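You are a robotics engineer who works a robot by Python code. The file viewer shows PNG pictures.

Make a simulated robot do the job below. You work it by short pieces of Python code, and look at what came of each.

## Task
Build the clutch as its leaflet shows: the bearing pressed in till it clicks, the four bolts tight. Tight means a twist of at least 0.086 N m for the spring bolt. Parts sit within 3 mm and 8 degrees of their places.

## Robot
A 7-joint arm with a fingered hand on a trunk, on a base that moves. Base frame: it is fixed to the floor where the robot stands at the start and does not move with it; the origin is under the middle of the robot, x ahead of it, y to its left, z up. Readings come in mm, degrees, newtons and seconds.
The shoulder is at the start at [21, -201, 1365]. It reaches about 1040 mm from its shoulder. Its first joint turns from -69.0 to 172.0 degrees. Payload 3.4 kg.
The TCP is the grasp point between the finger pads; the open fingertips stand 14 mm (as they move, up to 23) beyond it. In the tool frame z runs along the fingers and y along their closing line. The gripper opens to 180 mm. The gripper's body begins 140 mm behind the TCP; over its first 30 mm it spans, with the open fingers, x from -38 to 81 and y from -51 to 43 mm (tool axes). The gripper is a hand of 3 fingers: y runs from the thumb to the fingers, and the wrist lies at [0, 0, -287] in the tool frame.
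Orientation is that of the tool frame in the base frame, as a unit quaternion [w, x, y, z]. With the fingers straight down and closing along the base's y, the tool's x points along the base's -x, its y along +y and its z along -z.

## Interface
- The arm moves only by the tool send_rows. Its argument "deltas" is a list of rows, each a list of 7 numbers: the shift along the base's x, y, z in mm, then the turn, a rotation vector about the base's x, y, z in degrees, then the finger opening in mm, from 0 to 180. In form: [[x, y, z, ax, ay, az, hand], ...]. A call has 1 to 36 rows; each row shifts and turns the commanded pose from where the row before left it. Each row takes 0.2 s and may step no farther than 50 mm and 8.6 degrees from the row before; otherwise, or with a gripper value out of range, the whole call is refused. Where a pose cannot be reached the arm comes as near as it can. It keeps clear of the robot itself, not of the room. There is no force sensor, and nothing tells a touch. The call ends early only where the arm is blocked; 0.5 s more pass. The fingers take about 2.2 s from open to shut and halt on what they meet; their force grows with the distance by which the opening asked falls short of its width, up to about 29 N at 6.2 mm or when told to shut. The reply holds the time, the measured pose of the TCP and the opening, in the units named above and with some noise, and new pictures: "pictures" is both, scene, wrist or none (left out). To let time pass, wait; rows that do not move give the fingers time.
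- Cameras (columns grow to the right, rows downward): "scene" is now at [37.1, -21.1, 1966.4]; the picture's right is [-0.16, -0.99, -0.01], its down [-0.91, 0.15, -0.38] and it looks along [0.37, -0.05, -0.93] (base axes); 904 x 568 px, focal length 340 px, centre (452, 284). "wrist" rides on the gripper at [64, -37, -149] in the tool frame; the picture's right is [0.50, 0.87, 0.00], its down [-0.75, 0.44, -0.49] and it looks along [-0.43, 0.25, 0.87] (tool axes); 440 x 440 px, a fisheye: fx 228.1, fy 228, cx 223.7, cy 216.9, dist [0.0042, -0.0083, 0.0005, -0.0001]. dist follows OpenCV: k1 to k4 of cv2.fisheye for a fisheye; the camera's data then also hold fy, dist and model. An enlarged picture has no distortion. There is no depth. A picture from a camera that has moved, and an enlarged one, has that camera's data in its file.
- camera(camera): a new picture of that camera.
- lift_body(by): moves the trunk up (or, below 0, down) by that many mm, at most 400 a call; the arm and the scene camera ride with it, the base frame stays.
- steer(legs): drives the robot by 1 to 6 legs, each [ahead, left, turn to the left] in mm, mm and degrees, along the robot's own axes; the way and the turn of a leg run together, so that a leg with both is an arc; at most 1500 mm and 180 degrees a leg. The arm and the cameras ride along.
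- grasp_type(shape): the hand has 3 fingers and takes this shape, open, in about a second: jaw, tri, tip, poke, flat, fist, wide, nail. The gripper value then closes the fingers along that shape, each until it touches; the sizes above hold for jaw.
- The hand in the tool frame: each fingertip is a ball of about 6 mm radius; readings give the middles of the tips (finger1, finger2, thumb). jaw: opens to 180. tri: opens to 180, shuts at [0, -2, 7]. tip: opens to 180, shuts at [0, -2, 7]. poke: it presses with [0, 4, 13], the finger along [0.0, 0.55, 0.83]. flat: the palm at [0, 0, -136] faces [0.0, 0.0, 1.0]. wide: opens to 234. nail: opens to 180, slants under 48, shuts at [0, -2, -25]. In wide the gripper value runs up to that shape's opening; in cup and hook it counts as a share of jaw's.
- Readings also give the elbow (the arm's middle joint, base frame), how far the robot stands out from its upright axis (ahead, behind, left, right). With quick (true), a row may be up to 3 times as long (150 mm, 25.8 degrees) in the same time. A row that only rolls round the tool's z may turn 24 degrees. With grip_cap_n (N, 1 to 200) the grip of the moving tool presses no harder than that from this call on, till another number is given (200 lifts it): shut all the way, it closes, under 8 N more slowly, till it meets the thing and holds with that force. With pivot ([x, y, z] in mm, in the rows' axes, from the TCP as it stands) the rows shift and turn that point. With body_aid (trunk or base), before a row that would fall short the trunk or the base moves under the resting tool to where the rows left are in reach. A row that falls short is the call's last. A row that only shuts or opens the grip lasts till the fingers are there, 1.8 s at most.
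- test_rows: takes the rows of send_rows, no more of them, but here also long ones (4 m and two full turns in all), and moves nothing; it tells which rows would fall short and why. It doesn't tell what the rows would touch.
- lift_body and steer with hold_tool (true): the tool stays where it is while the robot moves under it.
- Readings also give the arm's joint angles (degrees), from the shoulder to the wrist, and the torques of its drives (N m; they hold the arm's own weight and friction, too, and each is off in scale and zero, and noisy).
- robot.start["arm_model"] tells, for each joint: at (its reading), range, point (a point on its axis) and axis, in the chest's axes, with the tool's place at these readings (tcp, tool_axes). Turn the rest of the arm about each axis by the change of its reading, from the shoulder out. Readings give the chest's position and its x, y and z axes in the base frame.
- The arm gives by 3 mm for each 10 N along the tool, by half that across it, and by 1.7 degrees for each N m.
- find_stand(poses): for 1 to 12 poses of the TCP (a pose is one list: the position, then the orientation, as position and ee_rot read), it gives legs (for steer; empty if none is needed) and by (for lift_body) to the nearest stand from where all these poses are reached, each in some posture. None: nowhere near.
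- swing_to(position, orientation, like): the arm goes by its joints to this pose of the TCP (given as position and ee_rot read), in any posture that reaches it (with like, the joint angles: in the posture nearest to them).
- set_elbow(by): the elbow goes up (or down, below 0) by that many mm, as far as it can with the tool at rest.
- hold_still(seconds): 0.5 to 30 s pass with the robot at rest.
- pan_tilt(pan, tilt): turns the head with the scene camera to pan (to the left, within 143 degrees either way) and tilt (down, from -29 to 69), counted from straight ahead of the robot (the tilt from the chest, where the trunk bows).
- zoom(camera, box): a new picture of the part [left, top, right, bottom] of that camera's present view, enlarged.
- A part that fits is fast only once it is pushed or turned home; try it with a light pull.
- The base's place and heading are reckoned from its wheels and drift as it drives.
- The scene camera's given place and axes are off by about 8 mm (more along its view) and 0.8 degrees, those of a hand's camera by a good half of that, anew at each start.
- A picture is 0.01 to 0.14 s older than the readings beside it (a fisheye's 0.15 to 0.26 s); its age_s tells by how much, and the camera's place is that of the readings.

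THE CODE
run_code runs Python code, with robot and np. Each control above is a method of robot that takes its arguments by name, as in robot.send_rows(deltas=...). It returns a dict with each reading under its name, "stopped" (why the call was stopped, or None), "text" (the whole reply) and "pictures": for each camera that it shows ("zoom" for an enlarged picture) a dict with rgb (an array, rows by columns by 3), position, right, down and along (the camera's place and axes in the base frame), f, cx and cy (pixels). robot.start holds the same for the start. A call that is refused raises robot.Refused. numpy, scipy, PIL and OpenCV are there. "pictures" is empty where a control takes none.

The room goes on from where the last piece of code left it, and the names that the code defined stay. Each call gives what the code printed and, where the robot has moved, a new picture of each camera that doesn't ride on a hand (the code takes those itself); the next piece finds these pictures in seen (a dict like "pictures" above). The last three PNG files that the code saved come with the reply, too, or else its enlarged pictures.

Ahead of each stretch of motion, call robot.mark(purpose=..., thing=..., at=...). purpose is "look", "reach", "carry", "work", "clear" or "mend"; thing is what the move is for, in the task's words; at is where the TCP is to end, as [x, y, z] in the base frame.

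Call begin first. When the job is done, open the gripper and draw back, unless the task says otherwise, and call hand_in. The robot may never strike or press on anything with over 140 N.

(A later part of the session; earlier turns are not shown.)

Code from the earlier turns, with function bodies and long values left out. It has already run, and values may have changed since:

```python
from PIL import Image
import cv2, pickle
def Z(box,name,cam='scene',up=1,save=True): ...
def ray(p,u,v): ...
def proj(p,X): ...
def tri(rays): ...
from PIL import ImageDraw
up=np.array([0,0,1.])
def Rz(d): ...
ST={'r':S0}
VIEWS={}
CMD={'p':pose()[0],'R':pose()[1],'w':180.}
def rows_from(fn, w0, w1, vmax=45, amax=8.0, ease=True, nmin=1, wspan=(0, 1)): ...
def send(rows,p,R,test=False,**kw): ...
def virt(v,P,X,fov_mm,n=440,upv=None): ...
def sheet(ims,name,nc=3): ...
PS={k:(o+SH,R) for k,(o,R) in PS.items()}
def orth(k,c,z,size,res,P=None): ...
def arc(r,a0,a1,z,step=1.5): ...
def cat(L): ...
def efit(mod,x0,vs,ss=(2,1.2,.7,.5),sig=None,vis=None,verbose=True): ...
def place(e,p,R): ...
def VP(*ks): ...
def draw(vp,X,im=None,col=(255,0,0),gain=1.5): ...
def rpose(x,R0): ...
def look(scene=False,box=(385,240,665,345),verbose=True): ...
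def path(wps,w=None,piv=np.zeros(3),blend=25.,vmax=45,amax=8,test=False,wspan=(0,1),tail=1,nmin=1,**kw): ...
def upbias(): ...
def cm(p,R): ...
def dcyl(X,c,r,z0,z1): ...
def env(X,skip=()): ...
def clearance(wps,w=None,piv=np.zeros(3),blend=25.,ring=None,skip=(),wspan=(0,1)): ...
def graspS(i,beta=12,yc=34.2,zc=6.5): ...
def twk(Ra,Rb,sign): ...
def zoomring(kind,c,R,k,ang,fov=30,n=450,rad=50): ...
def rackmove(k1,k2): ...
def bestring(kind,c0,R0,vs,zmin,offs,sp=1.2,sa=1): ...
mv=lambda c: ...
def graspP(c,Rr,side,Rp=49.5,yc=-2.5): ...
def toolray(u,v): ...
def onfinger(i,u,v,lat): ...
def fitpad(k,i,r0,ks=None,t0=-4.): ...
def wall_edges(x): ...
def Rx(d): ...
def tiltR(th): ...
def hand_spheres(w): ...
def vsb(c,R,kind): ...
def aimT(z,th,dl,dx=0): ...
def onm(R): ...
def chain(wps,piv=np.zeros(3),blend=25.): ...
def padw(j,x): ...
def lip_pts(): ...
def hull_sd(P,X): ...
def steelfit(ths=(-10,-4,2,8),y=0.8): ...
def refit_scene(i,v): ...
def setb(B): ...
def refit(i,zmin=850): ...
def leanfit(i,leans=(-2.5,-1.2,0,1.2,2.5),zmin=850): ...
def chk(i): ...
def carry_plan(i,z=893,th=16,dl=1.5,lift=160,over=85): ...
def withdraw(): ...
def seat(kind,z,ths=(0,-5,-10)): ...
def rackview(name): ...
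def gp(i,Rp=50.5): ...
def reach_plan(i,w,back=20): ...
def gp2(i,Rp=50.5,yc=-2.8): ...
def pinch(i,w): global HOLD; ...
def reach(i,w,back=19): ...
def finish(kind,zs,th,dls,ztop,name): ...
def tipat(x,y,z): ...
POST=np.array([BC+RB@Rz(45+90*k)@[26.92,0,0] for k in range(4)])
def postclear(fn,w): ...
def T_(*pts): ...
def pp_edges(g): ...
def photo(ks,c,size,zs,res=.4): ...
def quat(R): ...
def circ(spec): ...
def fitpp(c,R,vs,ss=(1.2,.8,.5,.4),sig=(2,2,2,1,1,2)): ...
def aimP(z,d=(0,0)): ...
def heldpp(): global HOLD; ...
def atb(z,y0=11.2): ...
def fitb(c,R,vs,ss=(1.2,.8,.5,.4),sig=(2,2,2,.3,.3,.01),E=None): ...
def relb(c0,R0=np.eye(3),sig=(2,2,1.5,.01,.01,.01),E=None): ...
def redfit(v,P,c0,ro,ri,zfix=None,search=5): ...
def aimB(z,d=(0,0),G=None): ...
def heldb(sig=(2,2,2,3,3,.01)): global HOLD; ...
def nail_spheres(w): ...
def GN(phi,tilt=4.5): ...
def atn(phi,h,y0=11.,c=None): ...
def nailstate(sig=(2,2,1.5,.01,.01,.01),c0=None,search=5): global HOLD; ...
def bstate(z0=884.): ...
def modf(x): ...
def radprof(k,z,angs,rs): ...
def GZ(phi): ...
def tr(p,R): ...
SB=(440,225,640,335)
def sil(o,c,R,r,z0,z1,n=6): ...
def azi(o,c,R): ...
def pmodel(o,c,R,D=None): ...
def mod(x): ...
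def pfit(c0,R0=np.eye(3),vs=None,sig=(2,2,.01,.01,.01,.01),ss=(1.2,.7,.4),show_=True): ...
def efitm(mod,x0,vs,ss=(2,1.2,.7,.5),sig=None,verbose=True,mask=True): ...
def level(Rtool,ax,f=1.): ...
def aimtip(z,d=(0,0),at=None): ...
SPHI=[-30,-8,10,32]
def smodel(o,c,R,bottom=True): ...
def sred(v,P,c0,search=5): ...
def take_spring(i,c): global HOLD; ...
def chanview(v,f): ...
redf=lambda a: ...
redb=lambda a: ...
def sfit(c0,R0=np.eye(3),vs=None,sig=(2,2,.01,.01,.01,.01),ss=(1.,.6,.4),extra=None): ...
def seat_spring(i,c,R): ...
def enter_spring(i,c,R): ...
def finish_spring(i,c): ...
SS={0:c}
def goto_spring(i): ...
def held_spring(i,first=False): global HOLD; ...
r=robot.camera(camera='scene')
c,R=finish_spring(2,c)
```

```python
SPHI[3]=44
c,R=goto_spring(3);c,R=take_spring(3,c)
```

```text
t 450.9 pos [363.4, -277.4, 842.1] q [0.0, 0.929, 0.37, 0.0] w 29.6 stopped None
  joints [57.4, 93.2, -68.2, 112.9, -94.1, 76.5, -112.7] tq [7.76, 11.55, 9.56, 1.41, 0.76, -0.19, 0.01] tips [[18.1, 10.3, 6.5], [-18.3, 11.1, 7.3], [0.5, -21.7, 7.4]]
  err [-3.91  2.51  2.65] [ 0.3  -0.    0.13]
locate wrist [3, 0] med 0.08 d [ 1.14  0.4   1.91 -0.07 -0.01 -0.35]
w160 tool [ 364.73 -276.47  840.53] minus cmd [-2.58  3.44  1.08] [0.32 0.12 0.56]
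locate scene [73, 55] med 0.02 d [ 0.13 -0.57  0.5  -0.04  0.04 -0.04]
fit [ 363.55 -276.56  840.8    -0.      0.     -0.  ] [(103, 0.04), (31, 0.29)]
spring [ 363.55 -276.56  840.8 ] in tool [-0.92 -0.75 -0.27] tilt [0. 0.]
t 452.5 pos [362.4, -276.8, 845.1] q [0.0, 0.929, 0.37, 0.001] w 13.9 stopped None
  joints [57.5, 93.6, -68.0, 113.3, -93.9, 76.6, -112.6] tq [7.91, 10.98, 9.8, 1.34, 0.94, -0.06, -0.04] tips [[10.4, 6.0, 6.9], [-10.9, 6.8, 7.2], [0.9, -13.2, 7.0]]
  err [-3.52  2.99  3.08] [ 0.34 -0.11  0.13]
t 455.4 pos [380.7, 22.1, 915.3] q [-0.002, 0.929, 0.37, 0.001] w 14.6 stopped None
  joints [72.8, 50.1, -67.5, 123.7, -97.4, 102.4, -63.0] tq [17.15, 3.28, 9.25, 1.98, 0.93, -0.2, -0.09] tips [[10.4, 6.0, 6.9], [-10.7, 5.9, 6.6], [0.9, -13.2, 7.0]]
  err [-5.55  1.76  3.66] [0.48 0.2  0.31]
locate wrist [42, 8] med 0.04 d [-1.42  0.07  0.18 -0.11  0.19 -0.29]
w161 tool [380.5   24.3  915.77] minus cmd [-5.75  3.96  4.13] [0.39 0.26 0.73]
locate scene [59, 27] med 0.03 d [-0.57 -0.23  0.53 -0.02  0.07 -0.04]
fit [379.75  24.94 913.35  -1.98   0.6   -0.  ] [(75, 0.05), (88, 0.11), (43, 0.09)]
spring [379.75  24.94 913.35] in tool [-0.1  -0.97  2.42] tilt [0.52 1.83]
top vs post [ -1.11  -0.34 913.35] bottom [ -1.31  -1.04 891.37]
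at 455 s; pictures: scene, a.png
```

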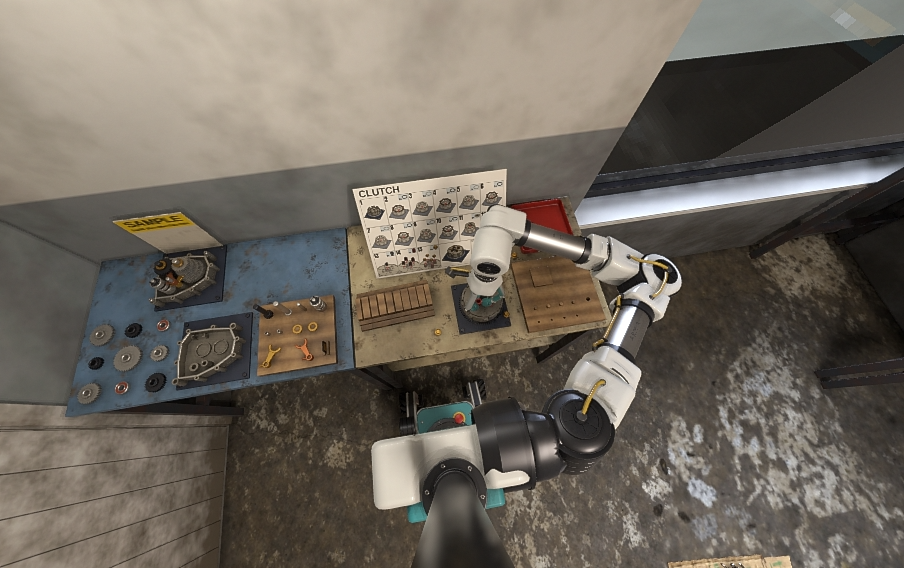

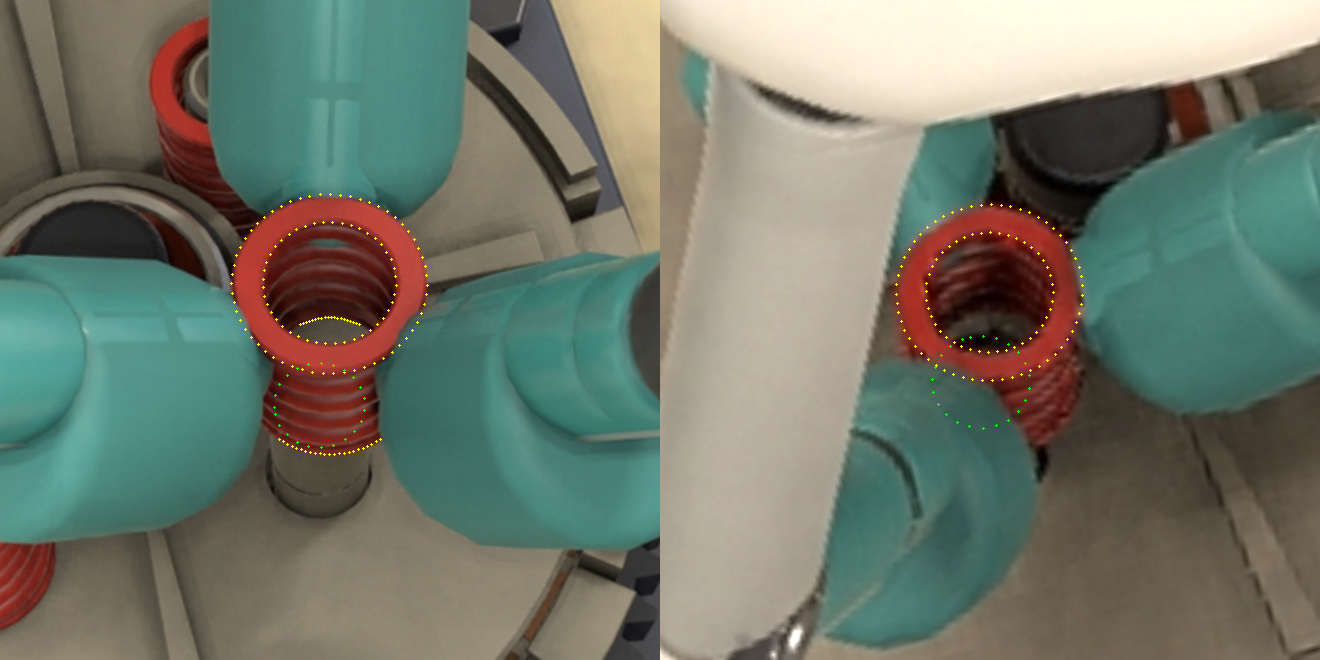

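```python
c,R=enter_spring(3,c,R);c,R=finish_spring(3,c);SS[1]=c
```

```text
t 456.9 pos [382.6, 23.5, 907.0] q [-0.012, 0.929, 0.37, 0.009] w 14.5 stopped None
  joints [71.5, 51.1, -67.4, 123.9, -98.4, 100.4, -64.0] tq [17.19, 2.8, 9.04, 1.86, 0.83, -0.46, -0.11] tips [[10.4, 6.0, 6.9], [-10.7, 5.9, 6.6], [0.9, -13.2, 7.0]]
  err [-4.78  2.74  4.22] [0.42 0.2  0.31]
locate wrist [41, 4] med 0.04 d [-1.46  0.77  0.72  0.05  0.05 -0.41]
w162 tool [381.79  25.55 907.05] minus cmd [-5.59  4.8   4.27] [0.46 0.28 0.76]
locate scene [58, 28] med 0.03 d [-0.8  -0.29  0.56 -0.02  0.09 -0.05]
fit [380.98  26.01 904.29  -0.9    0.13  -0.  ] [(75, 0.05), (89, 0.14), (23, 0.02)]
spring [380.98  26.01 904.29] in tool [-0.34 -0.84  2.76] tilt [0.26 1.2 ]
top vs post [  0.12   0.72 904.29] bottom [  0.02   0.26 882.3 ]
t 458.0 pos [383.2, 21.2, 894.6] q [-0.012, 0.929, 0.37, 0.009] w 14.5 stopped None
  joints [70.3, 51.5, -68.0, 123.8, -99.8, 99.2, -64.6] tq [16.86, 3.62, 8.6, 1.97, 0.76, -0.22, -0.1] tips [[10.4, 6.0, 6.9], [-10.7, 5.9, 6.6], [0.9, -13.2, 7.0]]
  err [-4.1   0.95  4.12] [0.42 0.2  0.31]
t 459.2 pos [383.3, 21.3, 894.2] q [-0.012, 0.929, 0.37, 0.009] w 23.4 stopped None
  joints [70.2, 51.5, -68.1, 123.8, -99.8, 99.2, -64.6] tq [17.33, 3.6, 8.97, 2.01, 0.85, -0.14, -0.05] tips [[14.7, 8.0, 7.2], [-14.5, 8.1, 6.4], [0.0, -17.8, 7.3]]
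  err [-4.    1.05  3.72] [0.42 0.2  0.31]
locate wrist [39, 2] med 0.03 d [-1.75  0.21  1.35  0.03  0.01 -0.45]
w163 tool [382.12  24.56 894.39] minus cmd [-5.18  4.31  3.9 ] [0.47 0.24 0.78]
locate scene [55, 28] med 0.03 d [-0.61 -0.07  0.57 -0.01  0.08 -0.04]
fit [381.47  25.61 887.64  -1.39  -0.26   0.  ] [(103, 0.04), (93, 0.12)] of 103
seated top vs post [  0.61   0.33 887.64] tilt [-0.26  1.39]
at 459 s; pictures: scene, a.png
```

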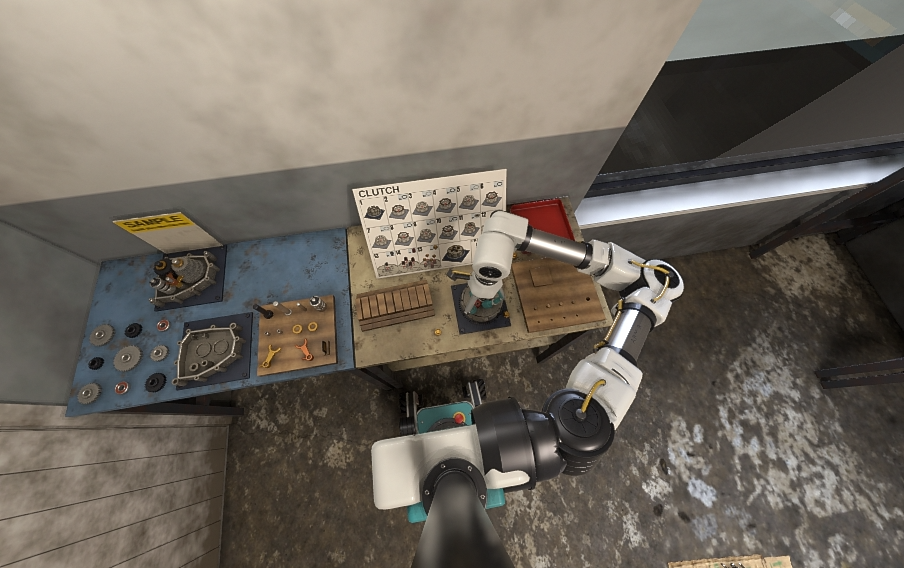

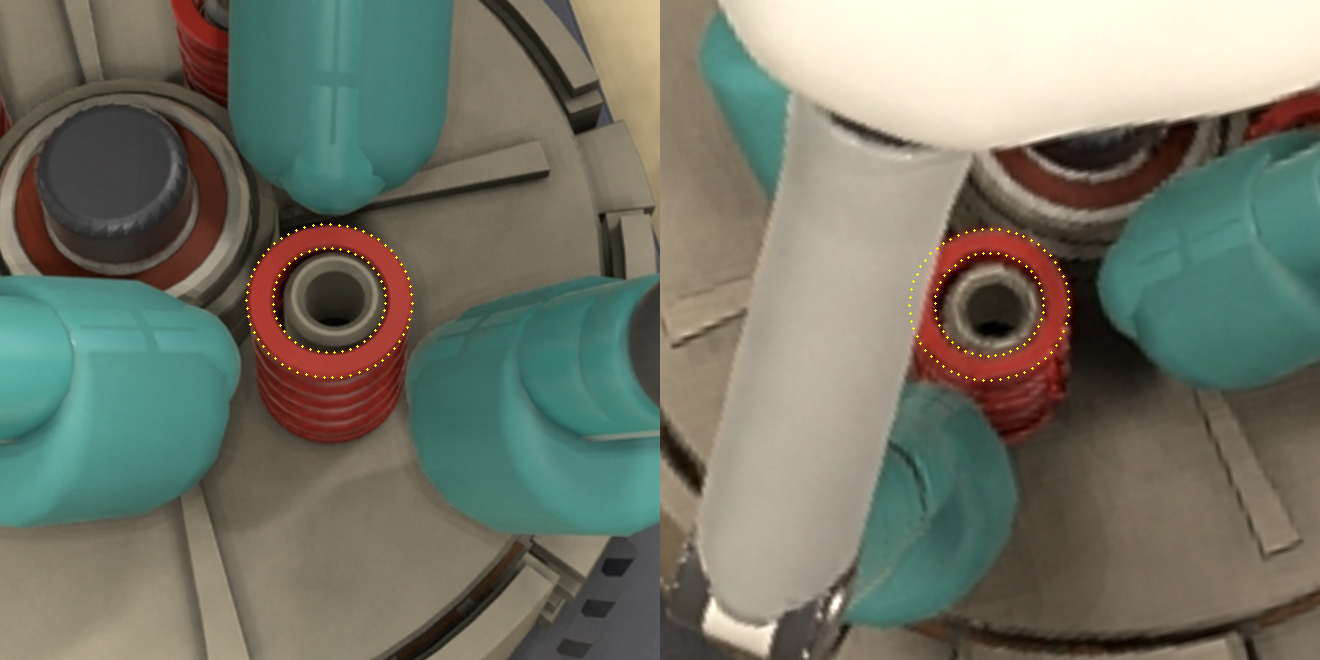

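```python
BL=[np.array([341,148,815.]),np.array([503,-17,815.]),np.array([557,-128,815.]),np.array([350,-65,820.])]
def goldscore(k,b):
    vp=virt(VIEWS[k],PS[k],b,30,40,up);a=vp['rgb'].astype(float);g=(a[...,0]-a[...,2]>.6*a[...,0])&(a[...,1]>.5*a[...,0])&(a[...,0]>50)
    return g.mean()
ims=[];BV=[]
for b in BL:
    sc=[]
    for k in VIEWS:
        if k not in PS or not k[1:].isdigit(): continue
        if k[0]=='s' and int(k[1:]) not in (0,1,47,48,120,141,142,143,148,152,156): continue
        C=(b-PS[k][0])@PS[k][1]
        if C[2]<50 or (k[0]=='w' and np.hypot(*C[:2])/C[2]>1.4): continue
        g=goldscore(k,b)
        if g>.15: sc.append((float(np.linalg.norm(b-PS[k][0])),k,round(float(g),2)))
    sc.sort();print(b,[(k,int(d),g) for d,k,g in sc if k[0]=='w'][:14],[k for d,k,g in sc if k[0]=='s']);BV.append(sc)
    w=[s for s in sc if s[1][0]=='w'];w.sort(key=lambda s:s[0]/s[2]**2)
    sel=[s[1] for s in w[:4]]+[s[1] for s in sc if s[1] in('s142','s47')]
    row=[]
    for k in sel:
        im=draw(virt(VIEWS[k],PS[k],b-[0,0,3],40,240,up),np.zeros((0,3)),gain=1.2);ImageDraw.Draw(im).text((2,2),k,fill=(255,0,0));row.append(im)
    ims+=row+[Image.new('RGB',(240,240))]*(6-len(row))
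sheet(ims,'a',6)
```

```text
[341. 148. 815.] [('w27', 198, 0.27), ('w26', 200, 0.27), ('w28', 202, 0.27), ('w34', 204, 0.27), ('w33', 205, 0.27), ('w36', 205, 0.27), ('w32', 206, 0.27), ('w37', 206, 0.27), ('w38', 206, 0.27), ('w29', 206, 0.27), ('w31', 206, 0.26), ('w30', 206, 0.27), ('w35', 218, 0.27), ('w25', 226, 0.28)] ['s141', 's120', 's47', 's48', 's1', 's0']
[503. -17. 815.] [('w136', 199, 0.29), ('w135', 201, 0.29), ('w134', 202, 0.29), ('w53', 206, 0.3), ('w50', 208, 0.3), ('w46', 208, 0.26), ('w45', 208, 0.26), ('w52', 209, 0.3), ('w51', 210, 0.3), ('w29', 212, 0.23), ('w30', 212, 0.23), ('w31', 212, 0.23), ('w108', 212, 0.3), ('w38', 212, 0.24)] ['s152', 's142', 's143', 's141', 's156', 's148', 's47', 's48', 's0', 's1']
[ 557. -128.  815.] [('w53', 259, 0.27), ('w50', 263, 0.25), ('w52', 263, 0.27), ('w51', 265, 0.25), ('w141', 272, 0.28), ('w155', 274, 0.28), ('w49', 275, 0.28), ('w48', 275, 0.28), ('w154', 286, 0.28), ('w153', 289, 0.28), ('w150', 293, 0.25), ('w149', 296, 0.26), ('w147', 300, 0.21), ('w119', 302, 0.23)] ['s152', 's142', 's143', 's141', 's156', 's148', 's47', 's0', 's1']
[350. -65. 820.] [('w23', 183, 0.25), ('w24', 187, 0.27), ('w22', 190, 0.26), ('w104', 198, 0.26), ('w105', 198, 0.26), ('w21', 200, 0.25), ('w20', 200, 0.26), ('w73', 202, 0.24), ('w103', 202, 0.25), ('w113', 202, 0.25), ('w97', 203, 0.26), ('w96', 203, 0.25), ('w80', 204, 0.25), ('w87', 204, 0.25)] ['s152', 's142', 's143', 's141', 's156', 's148', 's120', 's47', 's48', 's0', 's1']
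at 459 s; pictures: a.png
```

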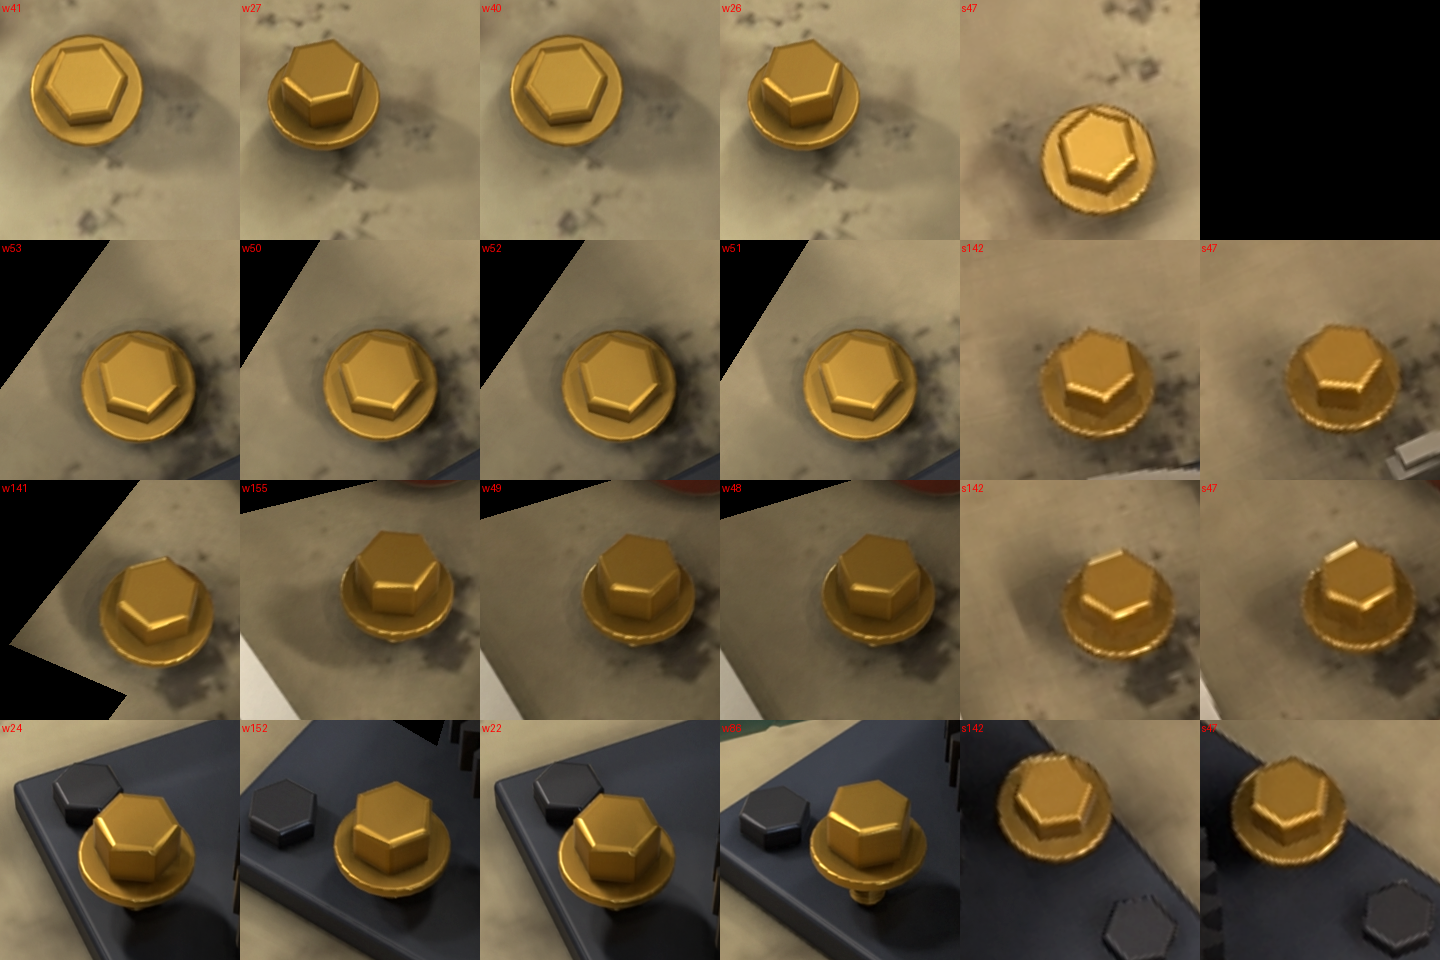

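```python
from scipy.optimize import minimize
goldf=lambda a:(a[...,0]-a[...,2])/(a[...,0]+8)
BD=dict(af=12.,ch=.8,hh=8.,rf=9.4,tf=1.2,rs=2.7,L=12.)
def bparts(D):
    A=np.radians(np.arange(6)*60+30);hx=lambda af,z:np.c_[af/2/np.cos(np.pi/6)*np.cos(A),af/2/np.cos(np.pi/6)*np.sin(A),np.full(6,z)]
    cir=lambda r,z:arc(r,0,350,z,10)[0]
    return [np.vstack([hx(D['af']-2*D['ch'],0),hx(D['af'],-D['ch']),hx(D['af'],-D['hh'])]),np.vstack([cir(D['rf'],-D['hh']),cir(D['rf'],-D['hh']-D['tf'])]),np.vstack([cir(D['rs'],-D['hh']),cir(D['rs'],-D['hh']-D['tf']-D['L'])])]
def bsil(vp,c,R,D):
    n=vp['rgb'].shape[0];m=np.zeros((n,n),np.uint8)
    for X in bparts(D):
        h=cv2.convexHull(np.round(proj(vp,X@R.T+c)*16).astype(np.int32));cv2.fillConvexPoly(m,h,255,cv2.LINE_AA,4)
    return m/255.
sels=[['w41','w27','s141','s47','w35'],['w53','w136','w108','s142','s47'],['w53','w141','w155','w49','s142','s47'],['w24','w152','w80','w104','w141','s142','s47']]
BF=[];ims=[]
for b,sel in zip(BL,sels):
    vps=[virt(VIEWS[k],PS[k],b,50,200,up) for k in sel];M=[np.clip((goldf(v['rgb'].astype(np.float32))-.5)/.15,0,1) for v in vps]
    rays=[]
    for v,m in zip(vps,M):
        n,lab,st,ce=cv2.connectedComponentsWithStats((m>.5).astype(np.uint8));j=1+st[1:,4].argmax();rays.append(ray(v,*ce[j]))
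    X,e=tri(rays);best=None
    for yaw in (0,20,40):
        f=lambda x:sum(((bsil(v,x[:3],Rz(x[3]*5),BD)-m)**2).sum() for v,m in zip(vps,M))
        x0=np.array([*(X+[0,0,6]),yaw/5]);o=minimize(f,x0,method='Nelder-Mead',options=dict(initial_simplex=np.vstack([x0,x0+np.eye(4)*1.5]),xatol=.03,fatol=.5))
        if best is None or o.fun<best.fun: best=o
    x=best.x*[1,1,1,5];x[3]%=60;BF.append(x);print(X,np.round(e,1),x,best.fun)
    row=[draw(virt(VIEWS[k],PS[k],x[:3]-[0,0,8],32,220,up),np.vstack(bparts(BD))@Rz(x[3]).T+x[:3],gain=1.2) for k in sel];ims+=row+[Image.new('RGB',(220,220))]*(7-len(row))
sheet(ims,'a',7)
```

```text
[333.4  148.54 811.74] [0.2 0.1 0.2 0.1 0.1] [333.48 148.49 820.05  17.44] 888.0155341142386
[497.69 -18.02 811.71] [0.1 0.1 0.1 0.  0.1] [497.89 -18.17 819.3   19.37] 697.7863783898899
[ 552.15 -132.45  812.87] [0.1 0.3 0.3 0.2 0.1 0.1] [ 552.6  -132.93  819.86   59.27] 5200.657599180034
[356.18 -64.52 820.2 ] [0.1 0.1 0.2 0.1 0.6 0.1 0.1] [356.1  -64.53 828.1   31.66] 1899.5693081660138
at 459 s; pictures: a.png
```

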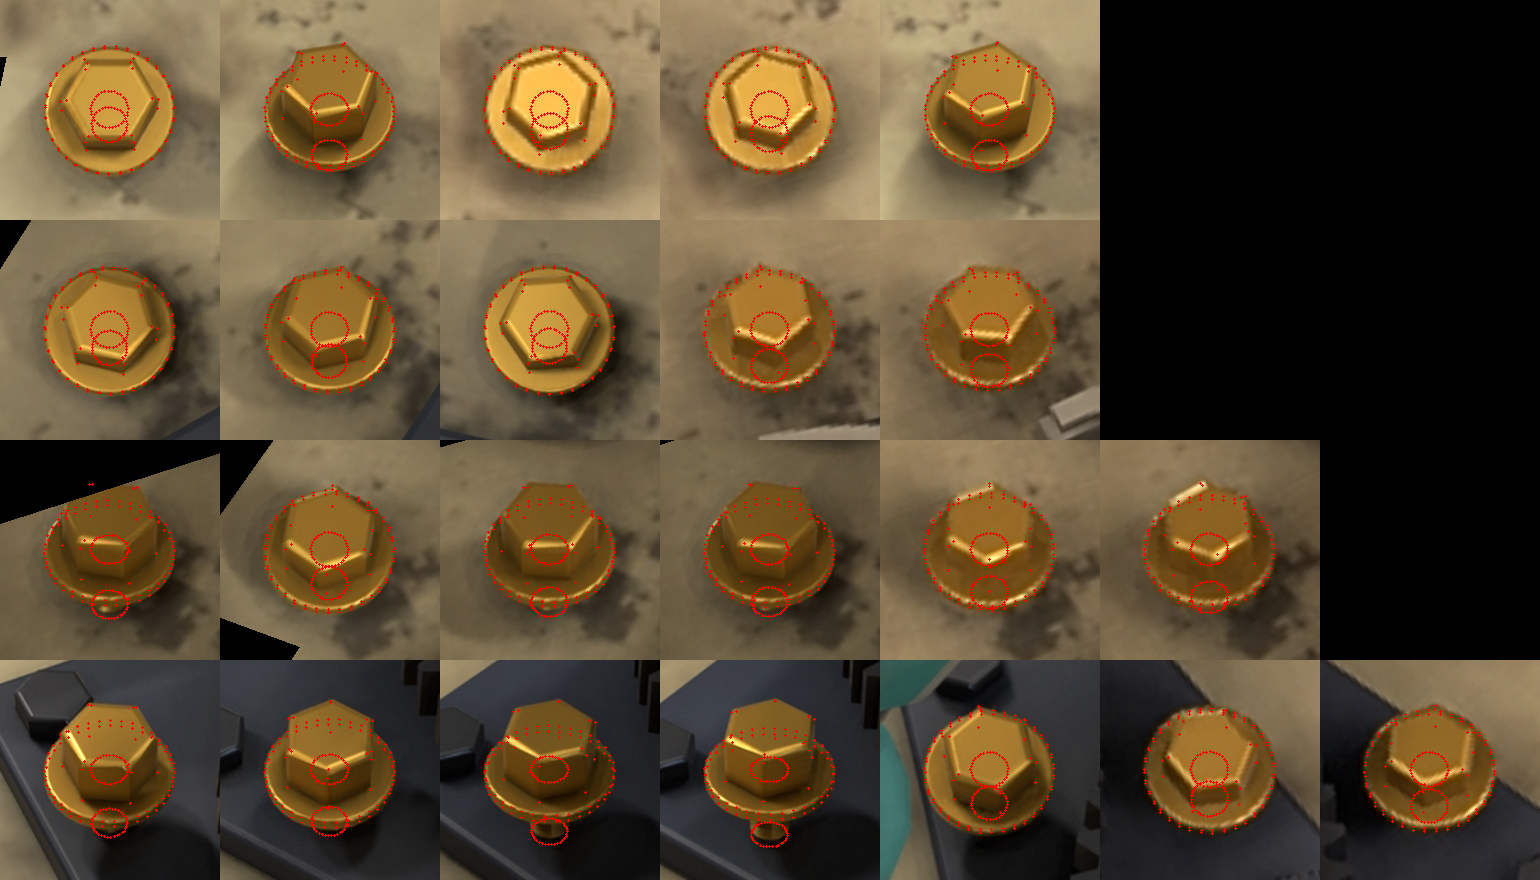

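```python
sel=['w24','w152','w80','w104','w141','w156','w160','w106','w114','w23','w113']
b=BF[3][:3];vps=[virt(VIEWS[k],PS[k],b-[0,0,9],30,240,up) for k in sel]
M=[np.clip((goldf(v['rgb'].astype(np.float32))-.2)/.25,0,1) for v in vps]
ok=[i for i,m in enumerate(M) if m.mean()>.25];print([sel[i] for i in ok]);sel=[sel[i] for i in ok];vps=[vps[i] for i in ok];M=[M[i] for i in ok]
def unpack(x): return dict(af=x[4],ch=x[5],hh=x[6],rf=x[7],tf=x[8],rs=x[9],L=x[10])
def resb(x):
    o=[]
    for j,(v,m) in enumerate(zip(vps,M)):
        c=x[:3]+v['right']*x[11+2*j]+v['down']*x[12+2*j]
        o.append(cv2.GaussianBlur((bsil(v,c,Rz(x[3]),unpack(x))-m).astype(np.float32),(0,0),1.5)[::2,::2].ravel())
    return np.r_[np.concatenate(o),x[11:]/.15,(x[5]-.8)/.1]
x0=np.r_[BF[3],12,.8,8,9.4,1.2,2.7,11,np.zeros(2*len(vps))]
def gn(f,x,h,it=8):
    for _ in range(it):
        r=f(x);J=np.stack([(f(x+np.eye(len(x))[i]*h[i])-f(x-np.eye(len(x))[i]*h[i]))/(2*h[i]) for i in range(len(x))],1)
        W=1/np.sqrt(1+(r/.5)**2);x=x-np.linalg.lstsq(J*W[:,None],r*W,rcond=1e-6)[0]
    return x
h=np.full(len(x0),.12);h[3]=1.5
x=gn(resb,x0,h,6);print(x[:11],np.round(x[11:],2))
D=unpack(x)
sheet([draw(virt(VIEWS[k],PS[k],x[:3]-[0,0,9],30,330,up),np.vstack(bparts(D))@Rz(x[3]).T+x[:3]+v['right']*x[11+2*j]+v['down']*x[12+2*j],gain=1.5) for j,(k,v) in enumerate(zip(sel,vps))],'a',4)
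```

```text
['w24', 'w152', 'w80', 'w104', 'w141', 'w106', 'w114', 'w23', 'w113']
[356.26 -64.76 828.94  30.76  11.85   0.79   8.53   9.47   1.57   3.05  10.19] [-0.04  0.    0.03 -0.06 -0.04 -0.02 -0.04  0.    0.04  0.09  0.06 -0.01  0.07  0.01  0.    0.02 -0.03 -0.02]
at 459 s; pictures: a.png
```

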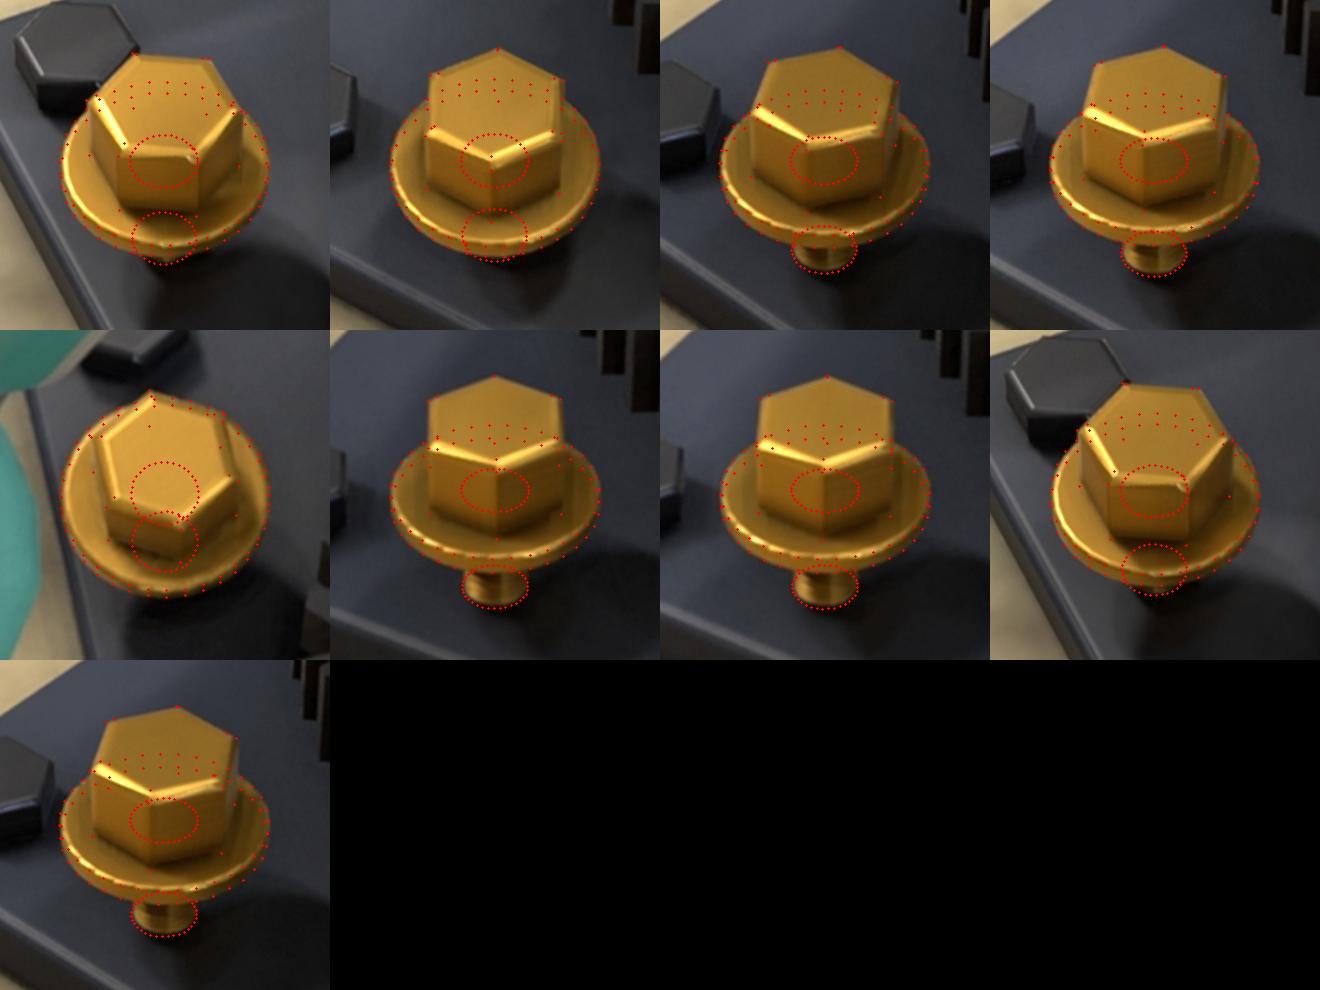

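```python
BD=dict(af=11.9,ch=.8,hh=8.3,rf=9.45,tf=1.8,rs=3.,L=10.2)
def bedges(o,c,R,D=None,full=True):
    """visible edges of the bolt (head top at the origin, flats facing 0,60,.. deg)"""
    D=D or BD;a=azi(o,c,R);u=(o-c)@R;el=np.degrees(np.arctan2(np.hypot(*u[:2]),u[2]));L=[]
    def hexedge(k,af,z):
        n=np.array([np.cos(np.radians(60*k)),np.sin(np.radians(60*k)),0]);t=np.array([-n[1],n[0],0]);s=np.linspace(-.36,.36,7)*af/np.sqrt(3)
        return n*af/2+s[:,None]*t+[0,0,z],np.tile(t,(7,1))
    for k in range(6):
        f=np.cos(np.radians(60*k-a))
        if f<-.2: L.append(hexedge(k,D['af'],-D['ch']))
        elif f>.35 and full: L.append(hexedge(k,D['af'],-D['hh']+.3))
    hid=np.degrees(np.arcsin(min(1,7/D['rf'])))+3 if el>14 else 0
    L+=[arc(D['rf'],a-75,a+75,-D['hh']-D['tf']+.2,4),arc(D['rf'],a+95,a+180-hid,-D['hh']-.3,4),arc(D['rf'],a+180+hid,a+265,-D['hh']-.3,4)]
    return cat(L)
def bfit(c0,R0,vs,sig=(1,1,1,.01,.01,5),ss=(.8,.5,.35),size=36,name='a',verbose=True):
    c,R=np.array(c0,float),R0;Es=[bedges(P[0],c,R) for v,P in vs]
    x=efitm(lambda x,i:place(Es[i],*rpose(x,R0)),[*c,0,0,0],vs,ss,sig,verbose=verbose);c,R=rpose(x,R0)
    ims=[draw(virt(*v,c-[0,0,7],size,660 if len(vs)<3 else 220,up),place(E,c,R)[0],gain=1.2,col=(0,60,255)) for v,E in zip(vs,Es)]
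    if name: sheet(ims,name,2 if len(vs)<3 else 7)
    return c,R,ims
yawof=lambda R:np.degrees(np.arctan2(R[1,0],R[0,0]))
BP=[];ims=[]
for j in range(4):
    x=BF[j].copy();x[2]=820.2 if j<3 else 828.8
    c,R,im=bfit(x[:3],Rz(x[3]),VP(*sels[j]),name=None);BP.append((c,R));print(c,yawof(R)%60);ims+=im+[Image.new('RGB',(220,220))]*(7-len(im))
sheet(ims,'a',7)
PO2=[]
for k,j in (('w151',0),('w163',1),('w159',2),('w155',3)):
    E=circ([(2.9,0),(3.85,0)]);ks2='s'+k[1:]
    x=efit(lambda x:cat([(arc(x[3],0,352,0,8)[0]+x[:3],arc(1,0,352,0,8)[1]),(arc(x[4],0,352,0,8)[0]+x[:3],arc(1,0,352,0,8)[1])]),[*POST[j][:2],887,3.3,4.],VP(k,ks2),(.35,.25),[.5,.5,.01,.3,.3]);print(j,x[:2]-POST[j][:2])
im=Image.fromarray(np.clip(orth('s142',(545,-125),810,160,.2)[0]*1.3,0,255).astype(np.uint8));im2=Image.fromarray(np.clip(orth('s142',(365,-50),820,160,.2)[0]*1.3,0,255).astype(np.uint8));sheet([im,im2],'b',2)
```

```text
fit [333.6  148.29 820.97   0.    -0.    -2.68] [(121, 0.14), (88, 0.1), (88, 0.13), (88, 0.14), (78, 0.1)]
[333.6  148.29 820.97] 14.763210064766971
fit [497.83 -18.12 820.82   0.     0.    -3.84] [(111, 0.12), (88, 0.14), (121, 0.1), (81, 0.16), (87, 0.19)]
[497.83 -18.12 820.82] 15.525893861875462
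fit [ 552.55 -132.87  820.62    0.     -0.     -4.75] [(82, 0.1), (79, 0.12), (89, 0.07), (94, 0.08), (73, 0.12), (74, 0.18)]
[ 552.55 -132.87  820.62] 54.524675295215715
fit [356.43 -64.89 829.11   0.    -0.    -1.29] [(94, 0.1), (81, 0.13), (88, 0.11), (81, 0.15), (87, 0.13), (86, 0.08), (81, 0.11)]
[356.43 -64.89 829.11] 30.370794131834803
fit [418.82  26.14 887.     3.03   4.17] [(88, 0.04), (85, 0.07)] of 88
0 [-0.11  0.01]
fit [380.82  25.3  887.     3.02   4.15] [(88, 0.06), (88, 0.07)] of 88
1 [-0.05  0.02]
fit [381.63 -12.75 887.     3.01   4.15] [(88, 0.03), (88, 0.07)] of 88
2 [-0.08  0.03]
fit [419.69 -11.85 887.     3.06   4.15] [(81, 0.04), (85, 0.06)] of 88
3 [-0.09  0.08]
at 459 s; pictures: a.png, b.png
```

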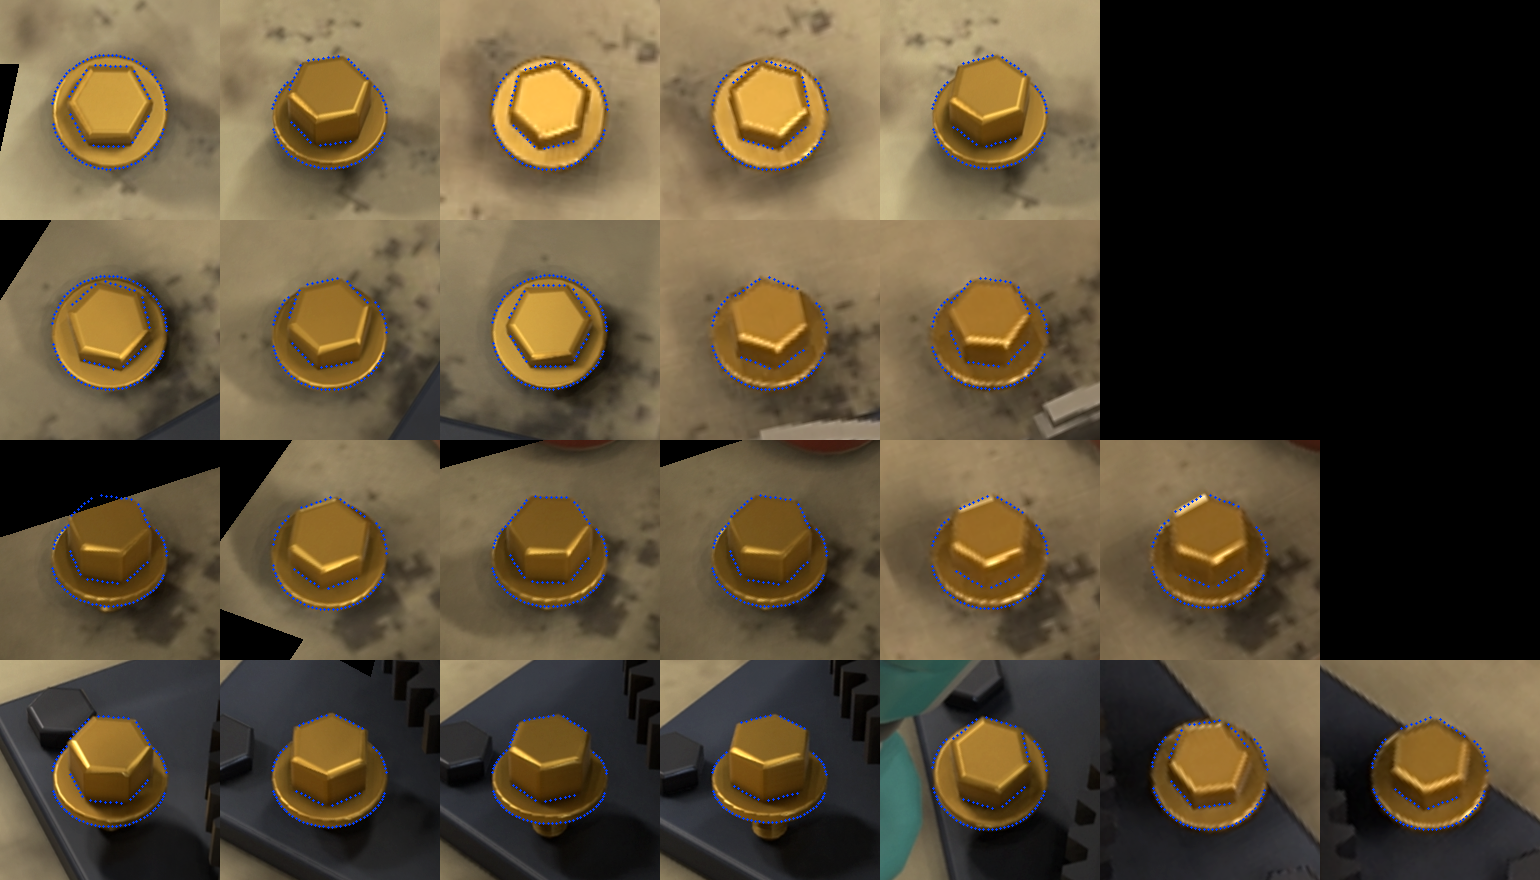

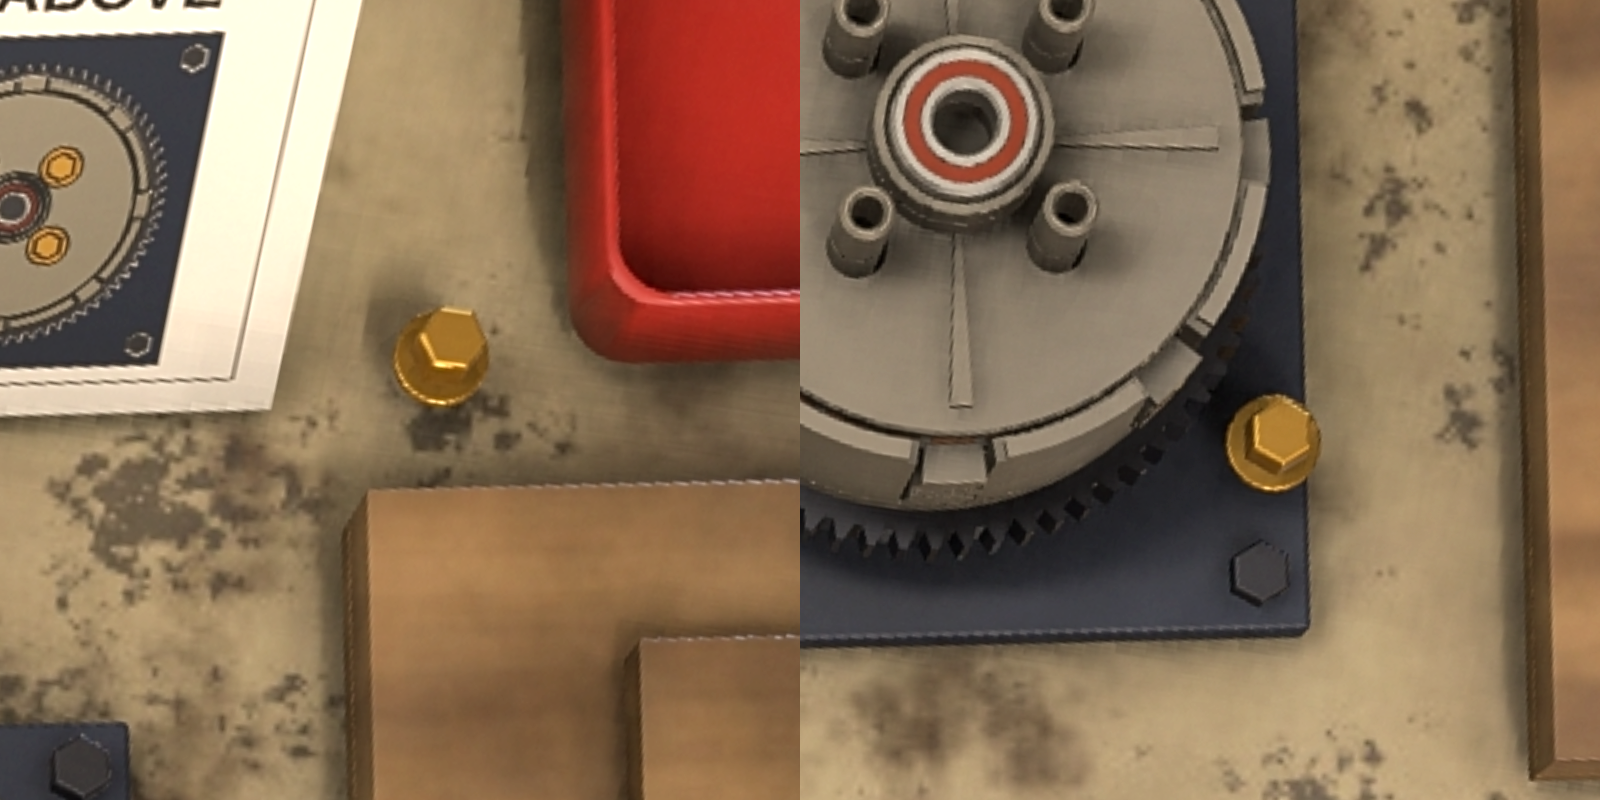

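```python
POST=POST+[-.08,.03,0]
BTOP=[820.8,820.8,820.8,829.0]
BPHI={0:105}
def goto_bolt(j,wps,w=28,bias=None):
    G=GZ(BPHI[j]);b=np.r_[BP[j][0][:2],BTOP[j]]
    w3=cm(b+[0,0,32],G);w4=cm(b+[0,0,5.6],G)
    W=wps+[w3,(w4[0]+[0,0,8],w4[1])]
    robot.mark(purpose='reach',thing='spring bolt',at=[float(x) for x in w4[0]])
    ra,pa,Ra=rows_from(chain(W,np.zeros(3),11),CMD['w'],w,36,8,wspan=(.2,.7))
    send(ra+[[0,0,-5,0,0,0,w],[0,0,-3,0,0,0,w]]+[[0,0,0,0,0,0,w]]*3,w4[0],Ra,pictures='none')
    return see_bolt(j)
def see_bolt(j):
    look(True,box=SB);upbias();b=np.r_[BP[j][0][:2],BTOP[j]]
    c,R,_=bfit(b,BP[j][1],VP(ST['k']),sig=(2,2,.01,.01,.01,2),ss=(1.5,1,.6,.35),size=60);print('bolt',c,'vs known',c-b,'in tool',ST['R'].T@(c-ST['p']));return c,R
w1=(CMD['p']+[0,0,24],CMD['R']);setb(dict(p=np.array([-6.,4.5,3.8]),r=np.array([.4,.3,.9])))
w2=cm([345,120,900],GZ(100));b=np.r_[BP[0][0][:2],BTOP[0]]
path([w1,w2,cm(b+[0,0,32],GZ(105)),cm(b+[0,0,5],GZ(105))],test=True)
clearance([w1,w2,cm(b+[0,0,32],GZ(105)),cm(b+[0,0,5],GZ(105))],w=28,blend=11,skip=('bolt0','posts'))
c,R=goto_bolt(0,[w1,w2])
```

```text
11 every row is in reach
fingertips at the last pose, as now bent (base frame): [[339.0, 163.0, 819.0], [347.0, 134.0, 819.0], [318.0, 142.0, 819.0]]
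clearance [((12.2, 1.0, 0), 'table'), ((13.1, 0.0, 14), 'basket')]
t 462.5 pos [335.8, 147.5, 826.6] q [0.002, 0.612, 0.791, -0.003] w 28.6 stopped None
  joints [72.7, 30.2, -84.1, 121.1, -107.6, 95.6, -105.0] tq [18.7, 0.93, 9.2, 3.41, 0.9, -0.11, -0.04] tips [[17.9, 10.1, 7.0], [-17.7, 9.5, 7.4], [0.2, -19.7, 7.2]]
  err [-3.8   3.71  4.  ] [-0.01  0.33  0.44]
locate wrist [28, 20] med 0.05 d [-0.7  -1.35 -0.6   0.05  0.18 -0.33]
w164 tool [333.46 149.58 826.98] minus cmd [-6.14  5.79  4.38] [0.14 0.55 0.75]
locate scene [44, 45] med 0.03 d [-0.11 -0.31  0.55 -0.02  0.05 -0.05]
fit [333.52 148.45 820.8    0.     0.     0.44] [(95, 0.07)]
bolt [333.52 148.45 820.8 ] vs known [-0.09  0.16  0.  ] in tool [-1.09 -0.2   6.19]
at 463 s; pictures: scene, a.png
```

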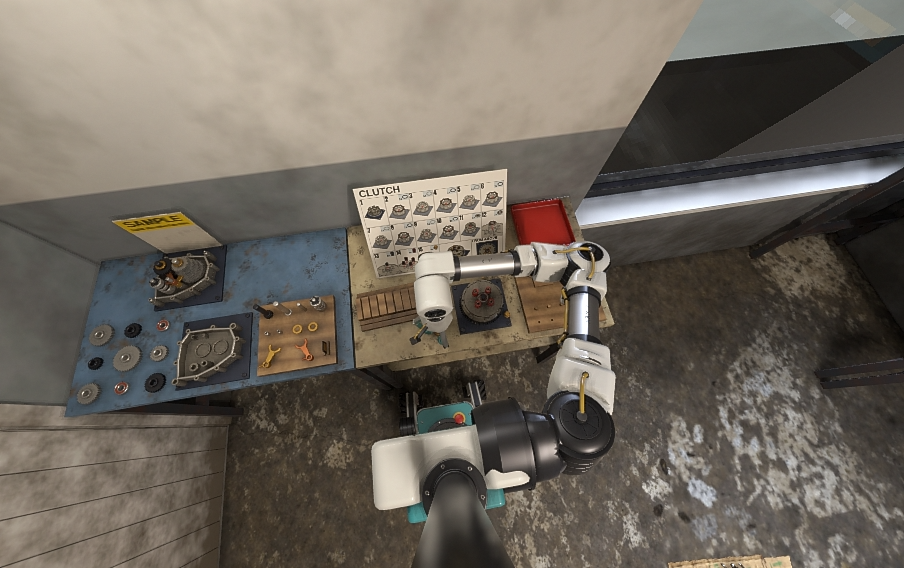

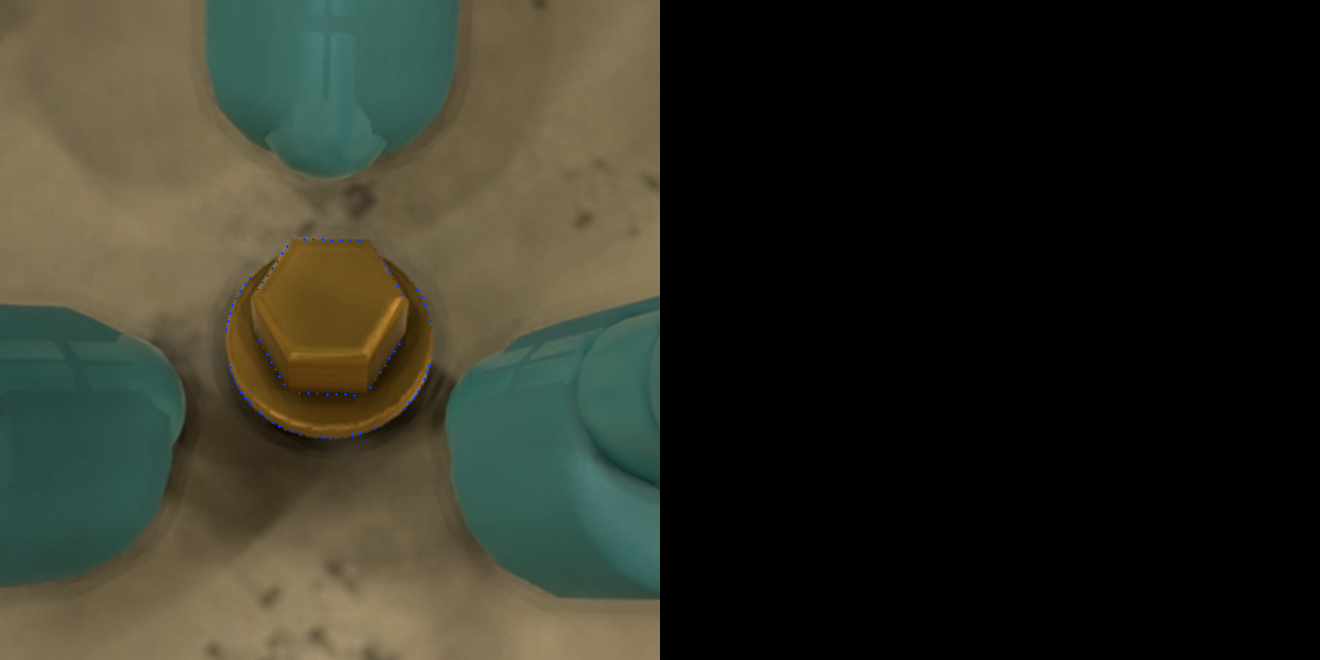

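```python
def centre_bolt(j,c,ztop=4.3,w=22):
    h=ST['R'].T@(c-ST['p']);d=ST['R']@np.r_[h[:2],0];d[2]=ztop-h[2]
    robot.mark(purpose='reach',thing='spring bolt',at=[float(x) for x in CMD['p']+d])
    send([[*map(float,d),0,0,0,(CMD['w']+w)/2]]+[[0,0,0,0,0,0,w]]*3,CMD['p']+d,CMD['R'],grip_cap_n=7.5,pictures='none')
    return see_bolt(j)
c,R=centre_bolt(0,c)
```

```text
t 463.7 pos [335.2, 146.1, 825.0] q [0.002, 0.612, 0.791, -0.003] w 21.5 stopped None
  joints [72.5, 30.4, -84.3, 121.1, -107.9, 95.4, -105.2] tq [18.83, 0.08, 9.0, 3.32, 0.86, -0.09, -0.03] tips [[15.2, 7.5, 6.4], [-15.3, 7.3, 7.4], [-0.5, -17.3, 6.9]]
  err [-4.49  3.41  4.29] [-0.01  0.33  0.44]
locate wrist [25, 18] med 0.05 d [-2.17 -1.12 -0.17  0.12  0.23 -0.36]
w165 tool [333.4  148.29 824.43] minus cmd [-6.29  5.6   3.71] [0.19 0.5  0.75]
locate scene [44, 45] med 0.03 d [-0.01 -0.17  0.53 -0.02  0.04 -0.05]
fit [333.48 148.47 820.8    0.     0.     0.28] [(85, 0.09)]
bolt [333.48 148.47 820.8 ] vs known [-0.13  0.18 -0.  ] in tool [0.17 0.14 3.63]
at 464 s; pictures: scene, a.png
```

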